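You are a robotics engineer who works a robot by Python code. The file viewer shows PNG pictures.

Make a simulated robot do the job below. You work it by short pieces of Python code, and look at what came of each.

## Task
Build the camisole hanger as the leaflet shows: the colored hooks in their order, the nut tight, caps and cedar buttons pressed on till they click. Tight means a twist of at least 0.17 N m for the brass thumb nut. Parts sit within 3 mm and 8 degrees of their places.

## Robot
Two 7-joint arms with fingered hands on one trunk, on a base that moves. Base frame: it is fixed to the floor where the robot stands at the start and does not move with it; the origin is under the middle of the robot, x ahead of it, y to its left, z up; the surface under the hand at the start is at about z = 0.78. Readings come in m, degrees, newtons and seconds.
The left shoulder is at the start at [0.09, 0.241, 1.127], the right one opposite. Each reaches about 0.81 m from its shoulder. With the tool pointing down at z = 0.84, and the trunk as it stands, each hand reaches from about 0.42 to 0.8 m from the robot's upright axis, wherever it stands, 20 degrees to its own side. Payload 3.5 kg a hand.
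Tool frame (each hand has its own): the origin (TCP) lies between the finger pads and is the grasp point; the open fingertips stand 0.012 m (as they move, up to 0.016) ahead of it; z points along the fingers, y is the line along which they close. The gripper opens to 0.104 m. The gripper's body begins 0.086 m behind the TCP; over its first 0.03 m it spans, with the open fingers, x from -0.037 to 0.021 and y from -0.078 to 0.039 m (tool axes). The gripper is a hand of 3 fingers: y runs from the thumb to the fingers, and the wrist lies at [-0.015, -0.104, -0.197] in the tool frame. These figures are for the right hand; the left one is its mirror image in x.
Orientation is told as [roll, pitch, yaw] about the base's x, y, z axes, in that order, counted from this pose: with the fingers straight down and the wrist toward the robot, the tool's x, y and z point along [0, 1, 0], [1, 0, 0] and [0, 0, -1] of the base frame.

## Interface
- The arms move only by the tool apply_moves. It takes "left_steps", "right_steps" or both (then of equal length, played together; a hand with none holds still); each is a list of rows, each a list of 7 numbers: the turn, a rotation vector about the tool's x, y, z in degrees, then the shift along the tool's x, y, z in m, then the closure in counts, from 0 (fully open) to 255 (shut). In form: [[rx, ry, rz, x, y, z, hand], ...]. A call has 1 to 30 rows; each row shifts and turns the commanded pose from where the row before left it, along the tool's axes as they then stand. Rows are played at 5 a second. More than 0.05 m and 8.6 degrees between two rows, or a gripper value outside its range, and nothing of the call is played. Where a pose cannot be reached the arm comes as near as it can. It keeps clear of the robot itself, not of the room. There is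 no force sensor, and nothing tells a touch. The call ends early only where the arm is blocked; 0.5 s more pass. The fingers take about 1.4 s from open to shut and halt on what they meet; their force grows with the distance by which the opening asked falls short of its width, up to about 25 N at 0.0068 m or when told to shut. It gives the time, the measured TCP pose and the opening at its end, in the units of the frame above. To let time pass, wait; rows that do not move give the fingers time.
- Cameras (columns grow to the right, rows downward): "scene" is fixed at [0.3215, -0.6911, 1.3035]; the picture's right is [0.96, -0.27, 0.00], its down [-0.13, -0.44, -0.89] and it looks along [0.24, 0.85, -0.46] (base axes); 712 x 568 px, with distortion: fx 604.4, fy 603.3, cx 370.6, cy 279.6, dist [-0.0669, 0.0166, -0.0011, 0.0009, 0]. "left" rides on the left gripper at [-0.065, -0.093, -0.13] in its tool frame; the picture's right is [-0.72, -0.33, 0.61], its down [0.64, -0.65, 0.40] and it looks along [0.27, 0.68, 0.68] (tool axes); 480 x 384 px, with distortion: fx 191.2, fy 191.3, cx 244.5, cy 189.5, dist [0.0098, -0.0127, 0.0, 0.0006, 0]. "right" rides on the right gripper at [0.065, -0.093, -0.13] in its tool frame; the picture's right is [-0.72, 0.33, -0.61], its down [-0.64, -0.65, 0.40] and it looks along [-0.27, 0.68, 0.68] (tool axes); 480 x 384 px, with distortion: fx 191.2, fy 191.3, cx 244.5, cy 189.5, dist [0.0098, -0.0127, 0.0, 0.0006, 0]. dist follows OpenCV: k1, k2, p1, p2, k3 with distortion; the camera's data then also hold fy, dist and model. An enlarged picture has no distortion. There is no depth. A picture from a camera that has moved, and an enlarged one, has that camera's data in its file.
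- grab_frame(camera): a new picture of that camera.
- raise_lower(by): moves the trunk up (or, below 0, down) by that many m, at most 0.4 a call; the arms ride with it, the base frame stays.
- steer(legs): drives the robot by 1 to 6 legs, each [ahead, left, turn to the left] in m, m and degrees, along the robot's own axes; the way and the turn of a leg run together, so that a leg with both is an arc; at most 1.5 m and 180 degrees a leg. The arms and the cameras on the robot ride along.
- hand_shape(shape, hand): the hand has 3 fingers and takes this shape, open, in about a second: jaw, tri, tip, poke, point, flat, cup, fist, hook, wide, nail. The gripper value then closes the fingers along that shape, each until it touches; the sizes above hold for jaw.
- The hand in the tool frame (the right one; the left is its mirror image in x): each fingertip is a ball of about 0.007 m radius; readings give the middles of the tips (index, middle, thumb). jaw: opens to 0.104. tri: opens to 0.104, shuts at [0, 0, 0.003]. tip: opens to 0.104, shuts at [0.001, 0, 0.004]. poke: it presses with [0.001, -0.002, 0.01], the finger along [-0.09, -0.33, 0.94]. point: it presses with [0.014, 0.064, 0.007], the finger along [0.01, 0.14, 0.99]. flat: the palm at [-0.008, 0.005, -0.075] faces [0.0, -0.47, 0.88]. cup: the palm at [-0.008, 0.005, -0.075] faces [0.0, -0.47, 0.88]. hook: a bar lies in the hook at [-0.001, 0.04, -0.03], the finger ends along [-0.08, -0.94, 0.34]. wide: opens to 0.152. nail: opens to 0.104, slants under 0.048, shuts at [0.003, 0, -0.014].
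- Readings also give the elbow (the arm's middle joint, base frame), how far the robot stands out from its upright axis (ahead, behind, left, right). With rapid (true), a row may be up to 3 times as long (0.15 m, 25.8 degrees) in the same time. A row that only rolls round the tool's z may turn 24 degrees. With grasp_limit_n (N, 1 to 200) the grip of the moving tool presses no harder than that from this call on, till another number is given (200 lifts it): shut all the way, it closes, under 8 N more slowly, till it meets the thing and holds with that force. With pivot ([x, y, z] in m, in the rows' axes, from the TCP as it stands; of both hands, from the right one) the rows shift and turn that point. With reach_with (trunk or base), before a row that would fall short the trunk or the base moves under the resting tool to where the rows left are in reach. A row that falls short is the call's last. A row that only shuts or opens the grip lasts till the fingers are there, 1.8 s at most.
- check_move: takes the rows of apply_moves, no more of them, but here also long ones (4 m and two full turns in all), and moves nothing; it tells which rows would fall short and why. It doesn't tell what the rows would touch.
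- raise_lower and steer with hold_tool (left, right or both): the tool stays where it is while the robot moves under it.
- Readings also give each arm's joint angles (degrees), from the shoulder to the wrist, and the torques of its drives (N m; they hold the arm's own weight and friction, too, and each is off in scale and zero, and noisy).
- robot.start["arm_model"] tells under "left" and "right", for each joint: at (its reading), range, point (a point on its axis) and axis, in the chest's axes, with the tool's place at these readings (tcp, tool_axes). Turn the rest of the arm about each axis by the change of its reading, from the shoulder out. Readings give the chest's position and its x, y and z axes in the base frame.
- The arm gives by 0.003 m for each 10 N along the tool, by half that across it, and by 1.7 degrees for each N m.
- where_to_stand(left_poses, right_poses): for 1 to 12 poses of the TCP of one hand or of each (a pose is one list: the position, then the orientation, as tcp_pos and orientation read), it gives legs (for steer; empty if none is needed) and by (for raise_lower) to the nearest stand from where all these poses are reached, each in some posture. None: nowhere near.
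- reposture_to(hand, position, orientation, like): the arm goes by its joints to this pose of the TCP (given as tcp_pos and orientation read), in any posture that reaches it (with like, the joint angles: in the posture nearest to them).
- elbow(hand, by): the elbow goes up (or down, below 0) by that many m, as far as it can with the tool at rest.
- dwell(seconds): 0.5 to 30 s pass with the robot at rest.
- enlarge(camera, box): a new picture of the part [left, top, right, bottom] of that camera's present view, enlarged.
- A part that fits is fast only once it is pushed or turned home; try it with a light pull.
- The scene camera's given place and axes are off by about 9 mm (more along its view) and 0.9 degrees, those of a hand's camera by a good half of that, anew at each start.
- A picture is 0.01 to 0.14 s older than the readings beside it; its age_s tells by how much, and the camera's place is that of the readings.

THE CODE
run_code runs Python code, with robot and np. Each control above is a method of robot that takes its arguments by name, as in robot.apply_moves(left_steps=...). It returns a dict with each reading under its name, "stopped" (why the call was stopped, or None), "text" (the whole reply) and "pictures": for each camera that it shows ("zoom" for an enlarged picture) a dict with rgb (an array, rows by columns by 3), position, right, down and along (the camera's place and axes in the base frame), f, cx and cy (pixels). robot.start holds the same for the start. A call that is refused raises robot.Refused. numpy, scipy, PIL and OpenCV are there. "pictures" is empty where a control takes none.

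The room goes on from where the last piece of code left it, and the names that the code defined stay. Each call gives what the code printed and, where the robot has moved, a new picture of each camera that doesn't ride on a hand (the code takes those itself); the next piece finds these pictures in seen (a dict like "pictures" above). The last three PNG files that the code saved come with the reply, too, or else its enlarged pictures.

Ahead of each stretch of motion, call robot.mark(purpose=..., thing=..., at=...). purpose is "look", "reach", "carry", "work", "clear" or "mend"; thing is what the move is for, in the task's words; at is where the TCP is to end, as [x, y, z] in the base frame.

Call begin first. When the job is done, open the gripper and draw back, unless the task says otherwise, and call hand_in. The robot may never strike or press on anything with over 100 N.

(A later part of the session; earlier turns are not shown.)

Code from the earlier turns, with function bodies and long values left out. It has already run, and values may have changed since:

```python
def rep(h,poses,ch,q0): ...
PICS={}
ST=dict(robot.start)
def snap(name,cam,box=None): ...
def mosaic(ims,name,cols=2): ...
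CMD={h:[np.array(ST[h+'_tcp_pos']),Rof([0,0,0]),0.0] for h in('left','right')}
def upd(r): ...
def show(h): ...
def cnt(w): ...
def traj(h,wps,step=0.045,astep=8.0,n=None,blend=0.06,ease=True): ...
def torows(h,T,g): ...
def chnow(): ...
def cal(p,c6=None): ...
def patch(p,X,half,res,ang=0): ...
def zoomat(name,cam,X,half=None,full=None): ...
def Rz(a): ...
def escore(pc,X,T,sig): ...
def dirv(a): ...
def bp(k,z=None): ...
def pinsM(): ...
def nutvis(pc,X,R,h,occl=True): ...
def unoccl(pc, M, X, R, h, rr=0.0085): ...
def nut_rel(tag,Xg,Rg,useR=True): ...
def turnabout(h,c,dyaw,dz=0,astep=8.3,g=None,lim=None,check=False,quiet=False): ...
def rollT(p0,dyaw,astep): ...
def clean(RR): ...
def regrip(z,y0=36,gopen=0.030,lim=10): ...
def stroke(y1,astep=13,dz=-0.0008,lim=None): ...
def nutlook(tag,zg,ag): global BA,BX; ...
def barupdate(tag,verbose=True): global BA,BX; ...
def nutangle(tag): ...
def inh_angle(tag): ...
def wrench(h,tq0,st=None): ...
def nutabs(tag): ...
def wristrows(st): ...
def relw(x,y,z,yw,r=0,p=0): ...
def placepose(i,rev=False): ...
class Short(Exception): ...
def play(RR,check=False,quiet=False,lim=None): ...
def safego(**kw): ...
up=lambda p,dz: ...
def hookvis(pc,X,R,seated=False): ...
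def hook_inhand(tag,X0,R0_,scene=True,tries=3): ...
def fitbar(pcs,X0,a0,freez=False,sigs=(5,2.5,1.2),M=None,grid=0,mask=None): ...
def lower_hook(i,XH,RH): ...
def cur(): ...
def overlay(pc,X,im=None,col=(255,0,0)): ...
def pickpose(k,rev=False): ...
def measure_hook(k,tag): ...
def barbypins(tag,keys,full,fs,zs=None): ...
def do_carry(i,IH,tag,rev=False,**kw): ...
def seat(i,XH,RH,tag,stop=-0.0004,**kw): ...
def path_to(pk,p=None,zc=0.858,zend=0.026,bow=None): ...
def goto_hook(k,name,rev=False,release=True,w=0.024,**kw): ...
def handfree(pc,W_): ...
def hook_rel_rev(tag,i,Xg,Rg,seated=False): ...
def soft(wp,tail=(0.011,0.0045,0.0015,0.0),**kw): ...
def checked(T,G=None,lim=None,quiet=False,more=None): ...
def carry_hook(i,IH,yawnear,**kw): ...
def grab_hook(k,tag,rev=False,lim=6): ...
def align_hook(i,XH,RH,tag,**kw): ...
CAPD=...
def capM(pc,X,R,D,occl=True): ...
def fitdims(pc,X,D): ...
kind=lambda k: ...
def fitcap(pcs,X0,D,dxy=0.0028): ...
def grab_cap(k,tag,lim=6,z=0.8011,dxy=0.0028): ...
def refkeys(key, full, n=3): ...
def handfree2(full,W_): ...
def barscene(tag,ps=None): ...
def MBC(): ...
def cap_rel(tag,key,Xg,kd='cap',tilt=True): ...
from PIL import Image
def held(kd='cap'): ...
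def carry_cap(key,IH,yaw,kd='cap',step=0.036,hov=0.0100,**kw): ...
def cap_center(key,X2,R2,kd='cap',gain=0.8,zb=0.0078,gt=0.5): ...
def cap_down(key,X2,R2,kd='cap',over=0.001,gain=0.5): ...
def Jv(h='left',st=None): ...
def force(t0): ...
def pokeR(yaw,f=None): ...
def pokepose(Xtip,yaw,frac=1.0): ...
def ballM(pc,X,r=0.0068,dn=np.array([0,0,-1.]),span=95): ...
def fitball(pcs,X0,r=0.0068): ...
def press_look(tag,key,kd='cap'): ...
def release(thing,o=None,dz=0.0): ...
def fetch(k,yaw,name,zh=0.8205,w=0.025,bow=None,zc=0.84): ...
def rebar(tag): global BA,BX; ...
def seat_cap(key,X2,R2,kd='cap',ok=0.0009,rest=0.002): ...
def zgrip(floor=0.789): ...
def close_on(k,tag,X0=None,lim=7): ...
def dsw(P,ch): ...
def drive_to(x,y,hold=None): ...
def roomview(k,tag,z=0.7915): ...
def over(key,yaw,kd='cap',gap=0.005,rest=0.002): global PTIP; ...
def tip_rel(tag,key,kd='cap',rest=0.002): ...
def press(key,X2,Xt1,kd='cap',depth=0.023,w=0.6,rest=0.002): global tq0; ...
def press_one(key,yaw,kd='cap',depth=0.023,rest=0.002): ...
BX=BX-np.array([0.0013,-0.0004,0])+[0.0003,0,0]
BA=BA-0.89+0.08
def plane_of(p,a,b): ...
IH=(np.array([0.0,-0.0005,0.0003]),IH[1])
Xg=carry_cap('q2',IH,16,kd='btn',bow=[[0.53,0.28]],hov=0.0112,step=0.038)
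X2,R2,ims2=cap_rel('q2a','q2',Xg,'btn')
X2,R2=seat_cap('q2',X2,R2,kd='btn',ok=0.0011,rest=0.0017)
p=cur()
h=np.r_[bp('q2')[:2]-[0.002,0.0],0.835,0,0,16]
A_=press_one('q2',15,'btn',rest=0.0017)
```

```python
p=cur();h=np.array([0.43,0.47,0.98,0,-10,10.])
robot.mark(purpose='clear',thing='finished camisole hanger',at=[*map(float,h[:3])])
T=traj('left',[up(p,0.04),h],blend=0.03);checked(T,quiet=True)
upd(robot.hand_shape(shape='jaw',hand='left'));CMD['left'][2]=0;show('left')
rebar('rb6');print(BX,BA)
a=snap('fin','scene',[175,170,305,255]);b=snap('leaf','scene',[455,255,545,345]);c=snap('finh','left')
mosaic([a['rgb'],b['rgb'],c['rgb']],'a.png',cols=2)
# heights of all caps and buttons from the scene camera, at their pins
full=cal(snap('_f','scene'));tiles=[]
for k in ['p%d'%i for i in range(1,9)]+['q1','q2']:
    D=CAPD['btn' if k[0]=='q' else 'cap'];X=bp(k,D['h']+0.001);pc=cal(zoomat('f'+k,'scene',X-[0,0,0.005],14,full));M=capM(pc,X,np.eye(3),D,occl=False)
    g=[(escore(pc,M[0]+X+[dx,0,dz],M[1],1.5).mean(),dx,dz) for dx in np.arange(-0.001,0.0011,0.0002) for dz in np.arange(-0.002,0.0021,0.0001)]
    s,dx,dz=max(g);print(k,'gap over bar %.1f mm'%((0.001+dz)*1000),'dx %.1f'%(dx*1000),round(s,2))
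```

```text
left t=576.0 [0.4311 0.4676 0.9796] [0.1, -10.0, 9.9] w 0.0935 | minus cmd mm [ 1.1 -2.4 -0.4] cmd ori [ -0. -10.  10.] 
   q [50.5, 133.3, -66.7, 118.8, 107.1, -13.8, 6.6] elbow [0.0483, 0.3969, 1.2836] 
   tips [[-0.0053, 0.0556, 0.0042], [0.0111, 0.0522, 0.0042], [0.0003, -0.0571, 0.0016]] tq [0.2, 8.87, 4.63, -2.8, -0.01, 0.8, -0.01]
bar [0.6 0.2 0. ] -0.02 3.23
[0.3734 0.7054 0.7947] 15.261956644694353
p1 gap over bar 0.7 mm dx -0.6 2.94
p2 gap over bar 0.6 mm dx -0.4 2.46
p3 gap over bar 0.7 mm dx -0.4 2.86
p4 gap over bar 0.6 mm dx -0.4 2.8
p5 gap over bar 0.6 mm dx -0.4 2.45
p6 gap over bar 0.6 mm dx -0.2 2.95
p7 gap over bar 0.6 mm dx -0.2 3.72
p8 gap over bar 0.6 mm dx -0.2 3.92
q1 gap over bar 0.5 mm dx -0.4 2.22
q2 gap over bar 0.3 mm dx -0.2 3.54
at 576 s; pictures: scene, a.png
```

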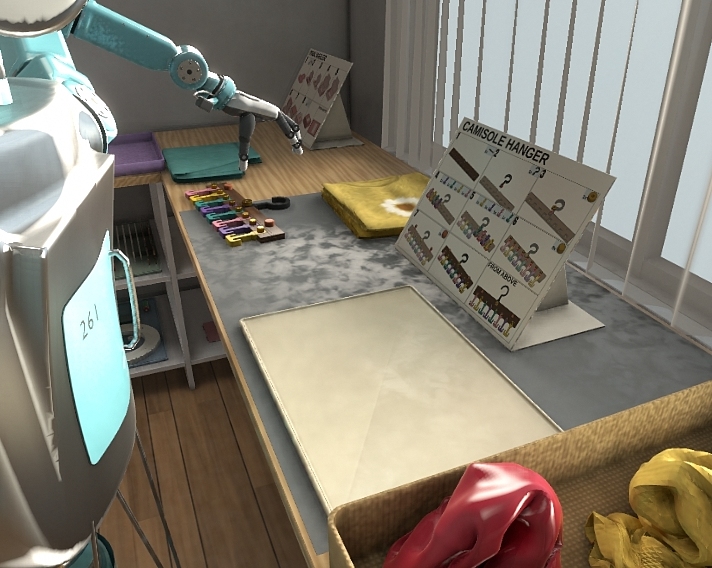

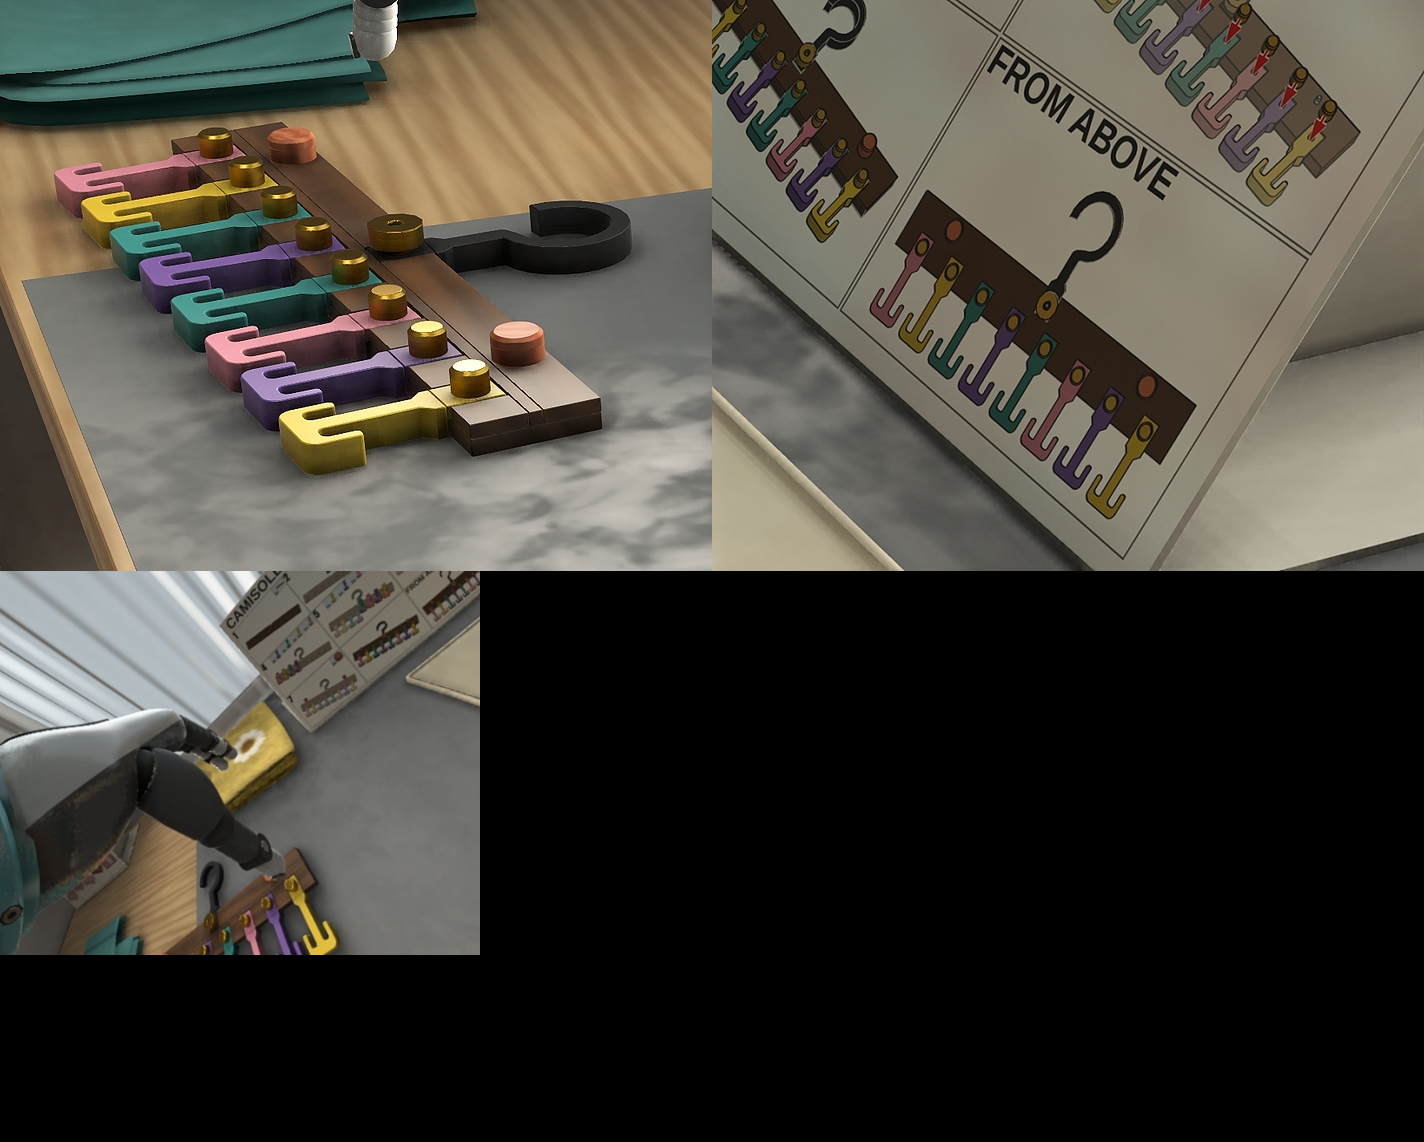

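```python
full=cal(snap('_f','scene'));a=cal(PICS['fin'])
im,G=patch(a,BX+Rz(BA)@[0.0,0,0],0.22,0.0004,ang=BA)
n=cal(zoomat('nutf','scene',BX+Rz(BA)@[0.015,0,0.006],14,full))
ring=np.array([BX+Rz(BA)@[0.015,0,0.0127]+0.0124*dirv(t) for t in range(0,360,12)])
Image.fromarray(im[180:860]).save('a.png');Image.fromarray(overlay(n,ring)).save('b.png')
```

```text
at 576 s; pictures: a.png, b.png
```

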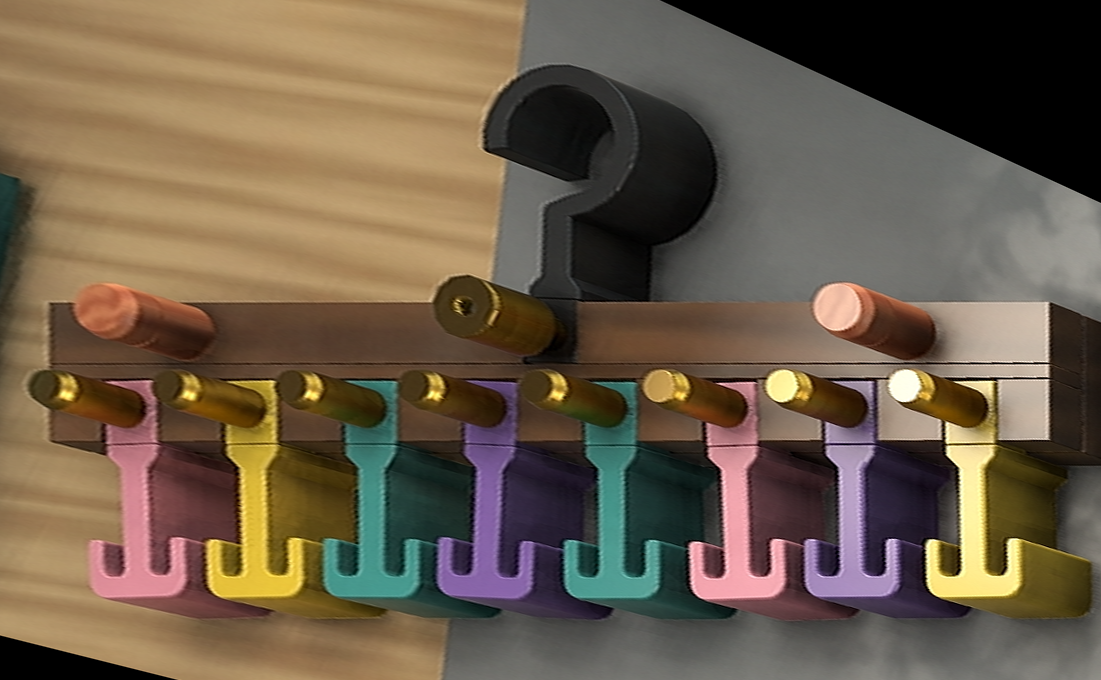

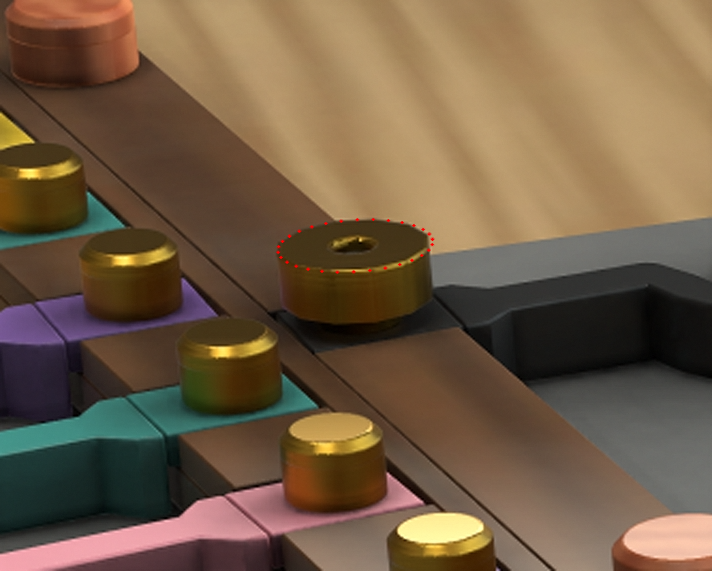

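Request:
hand_in()

```text
Handed in.
```

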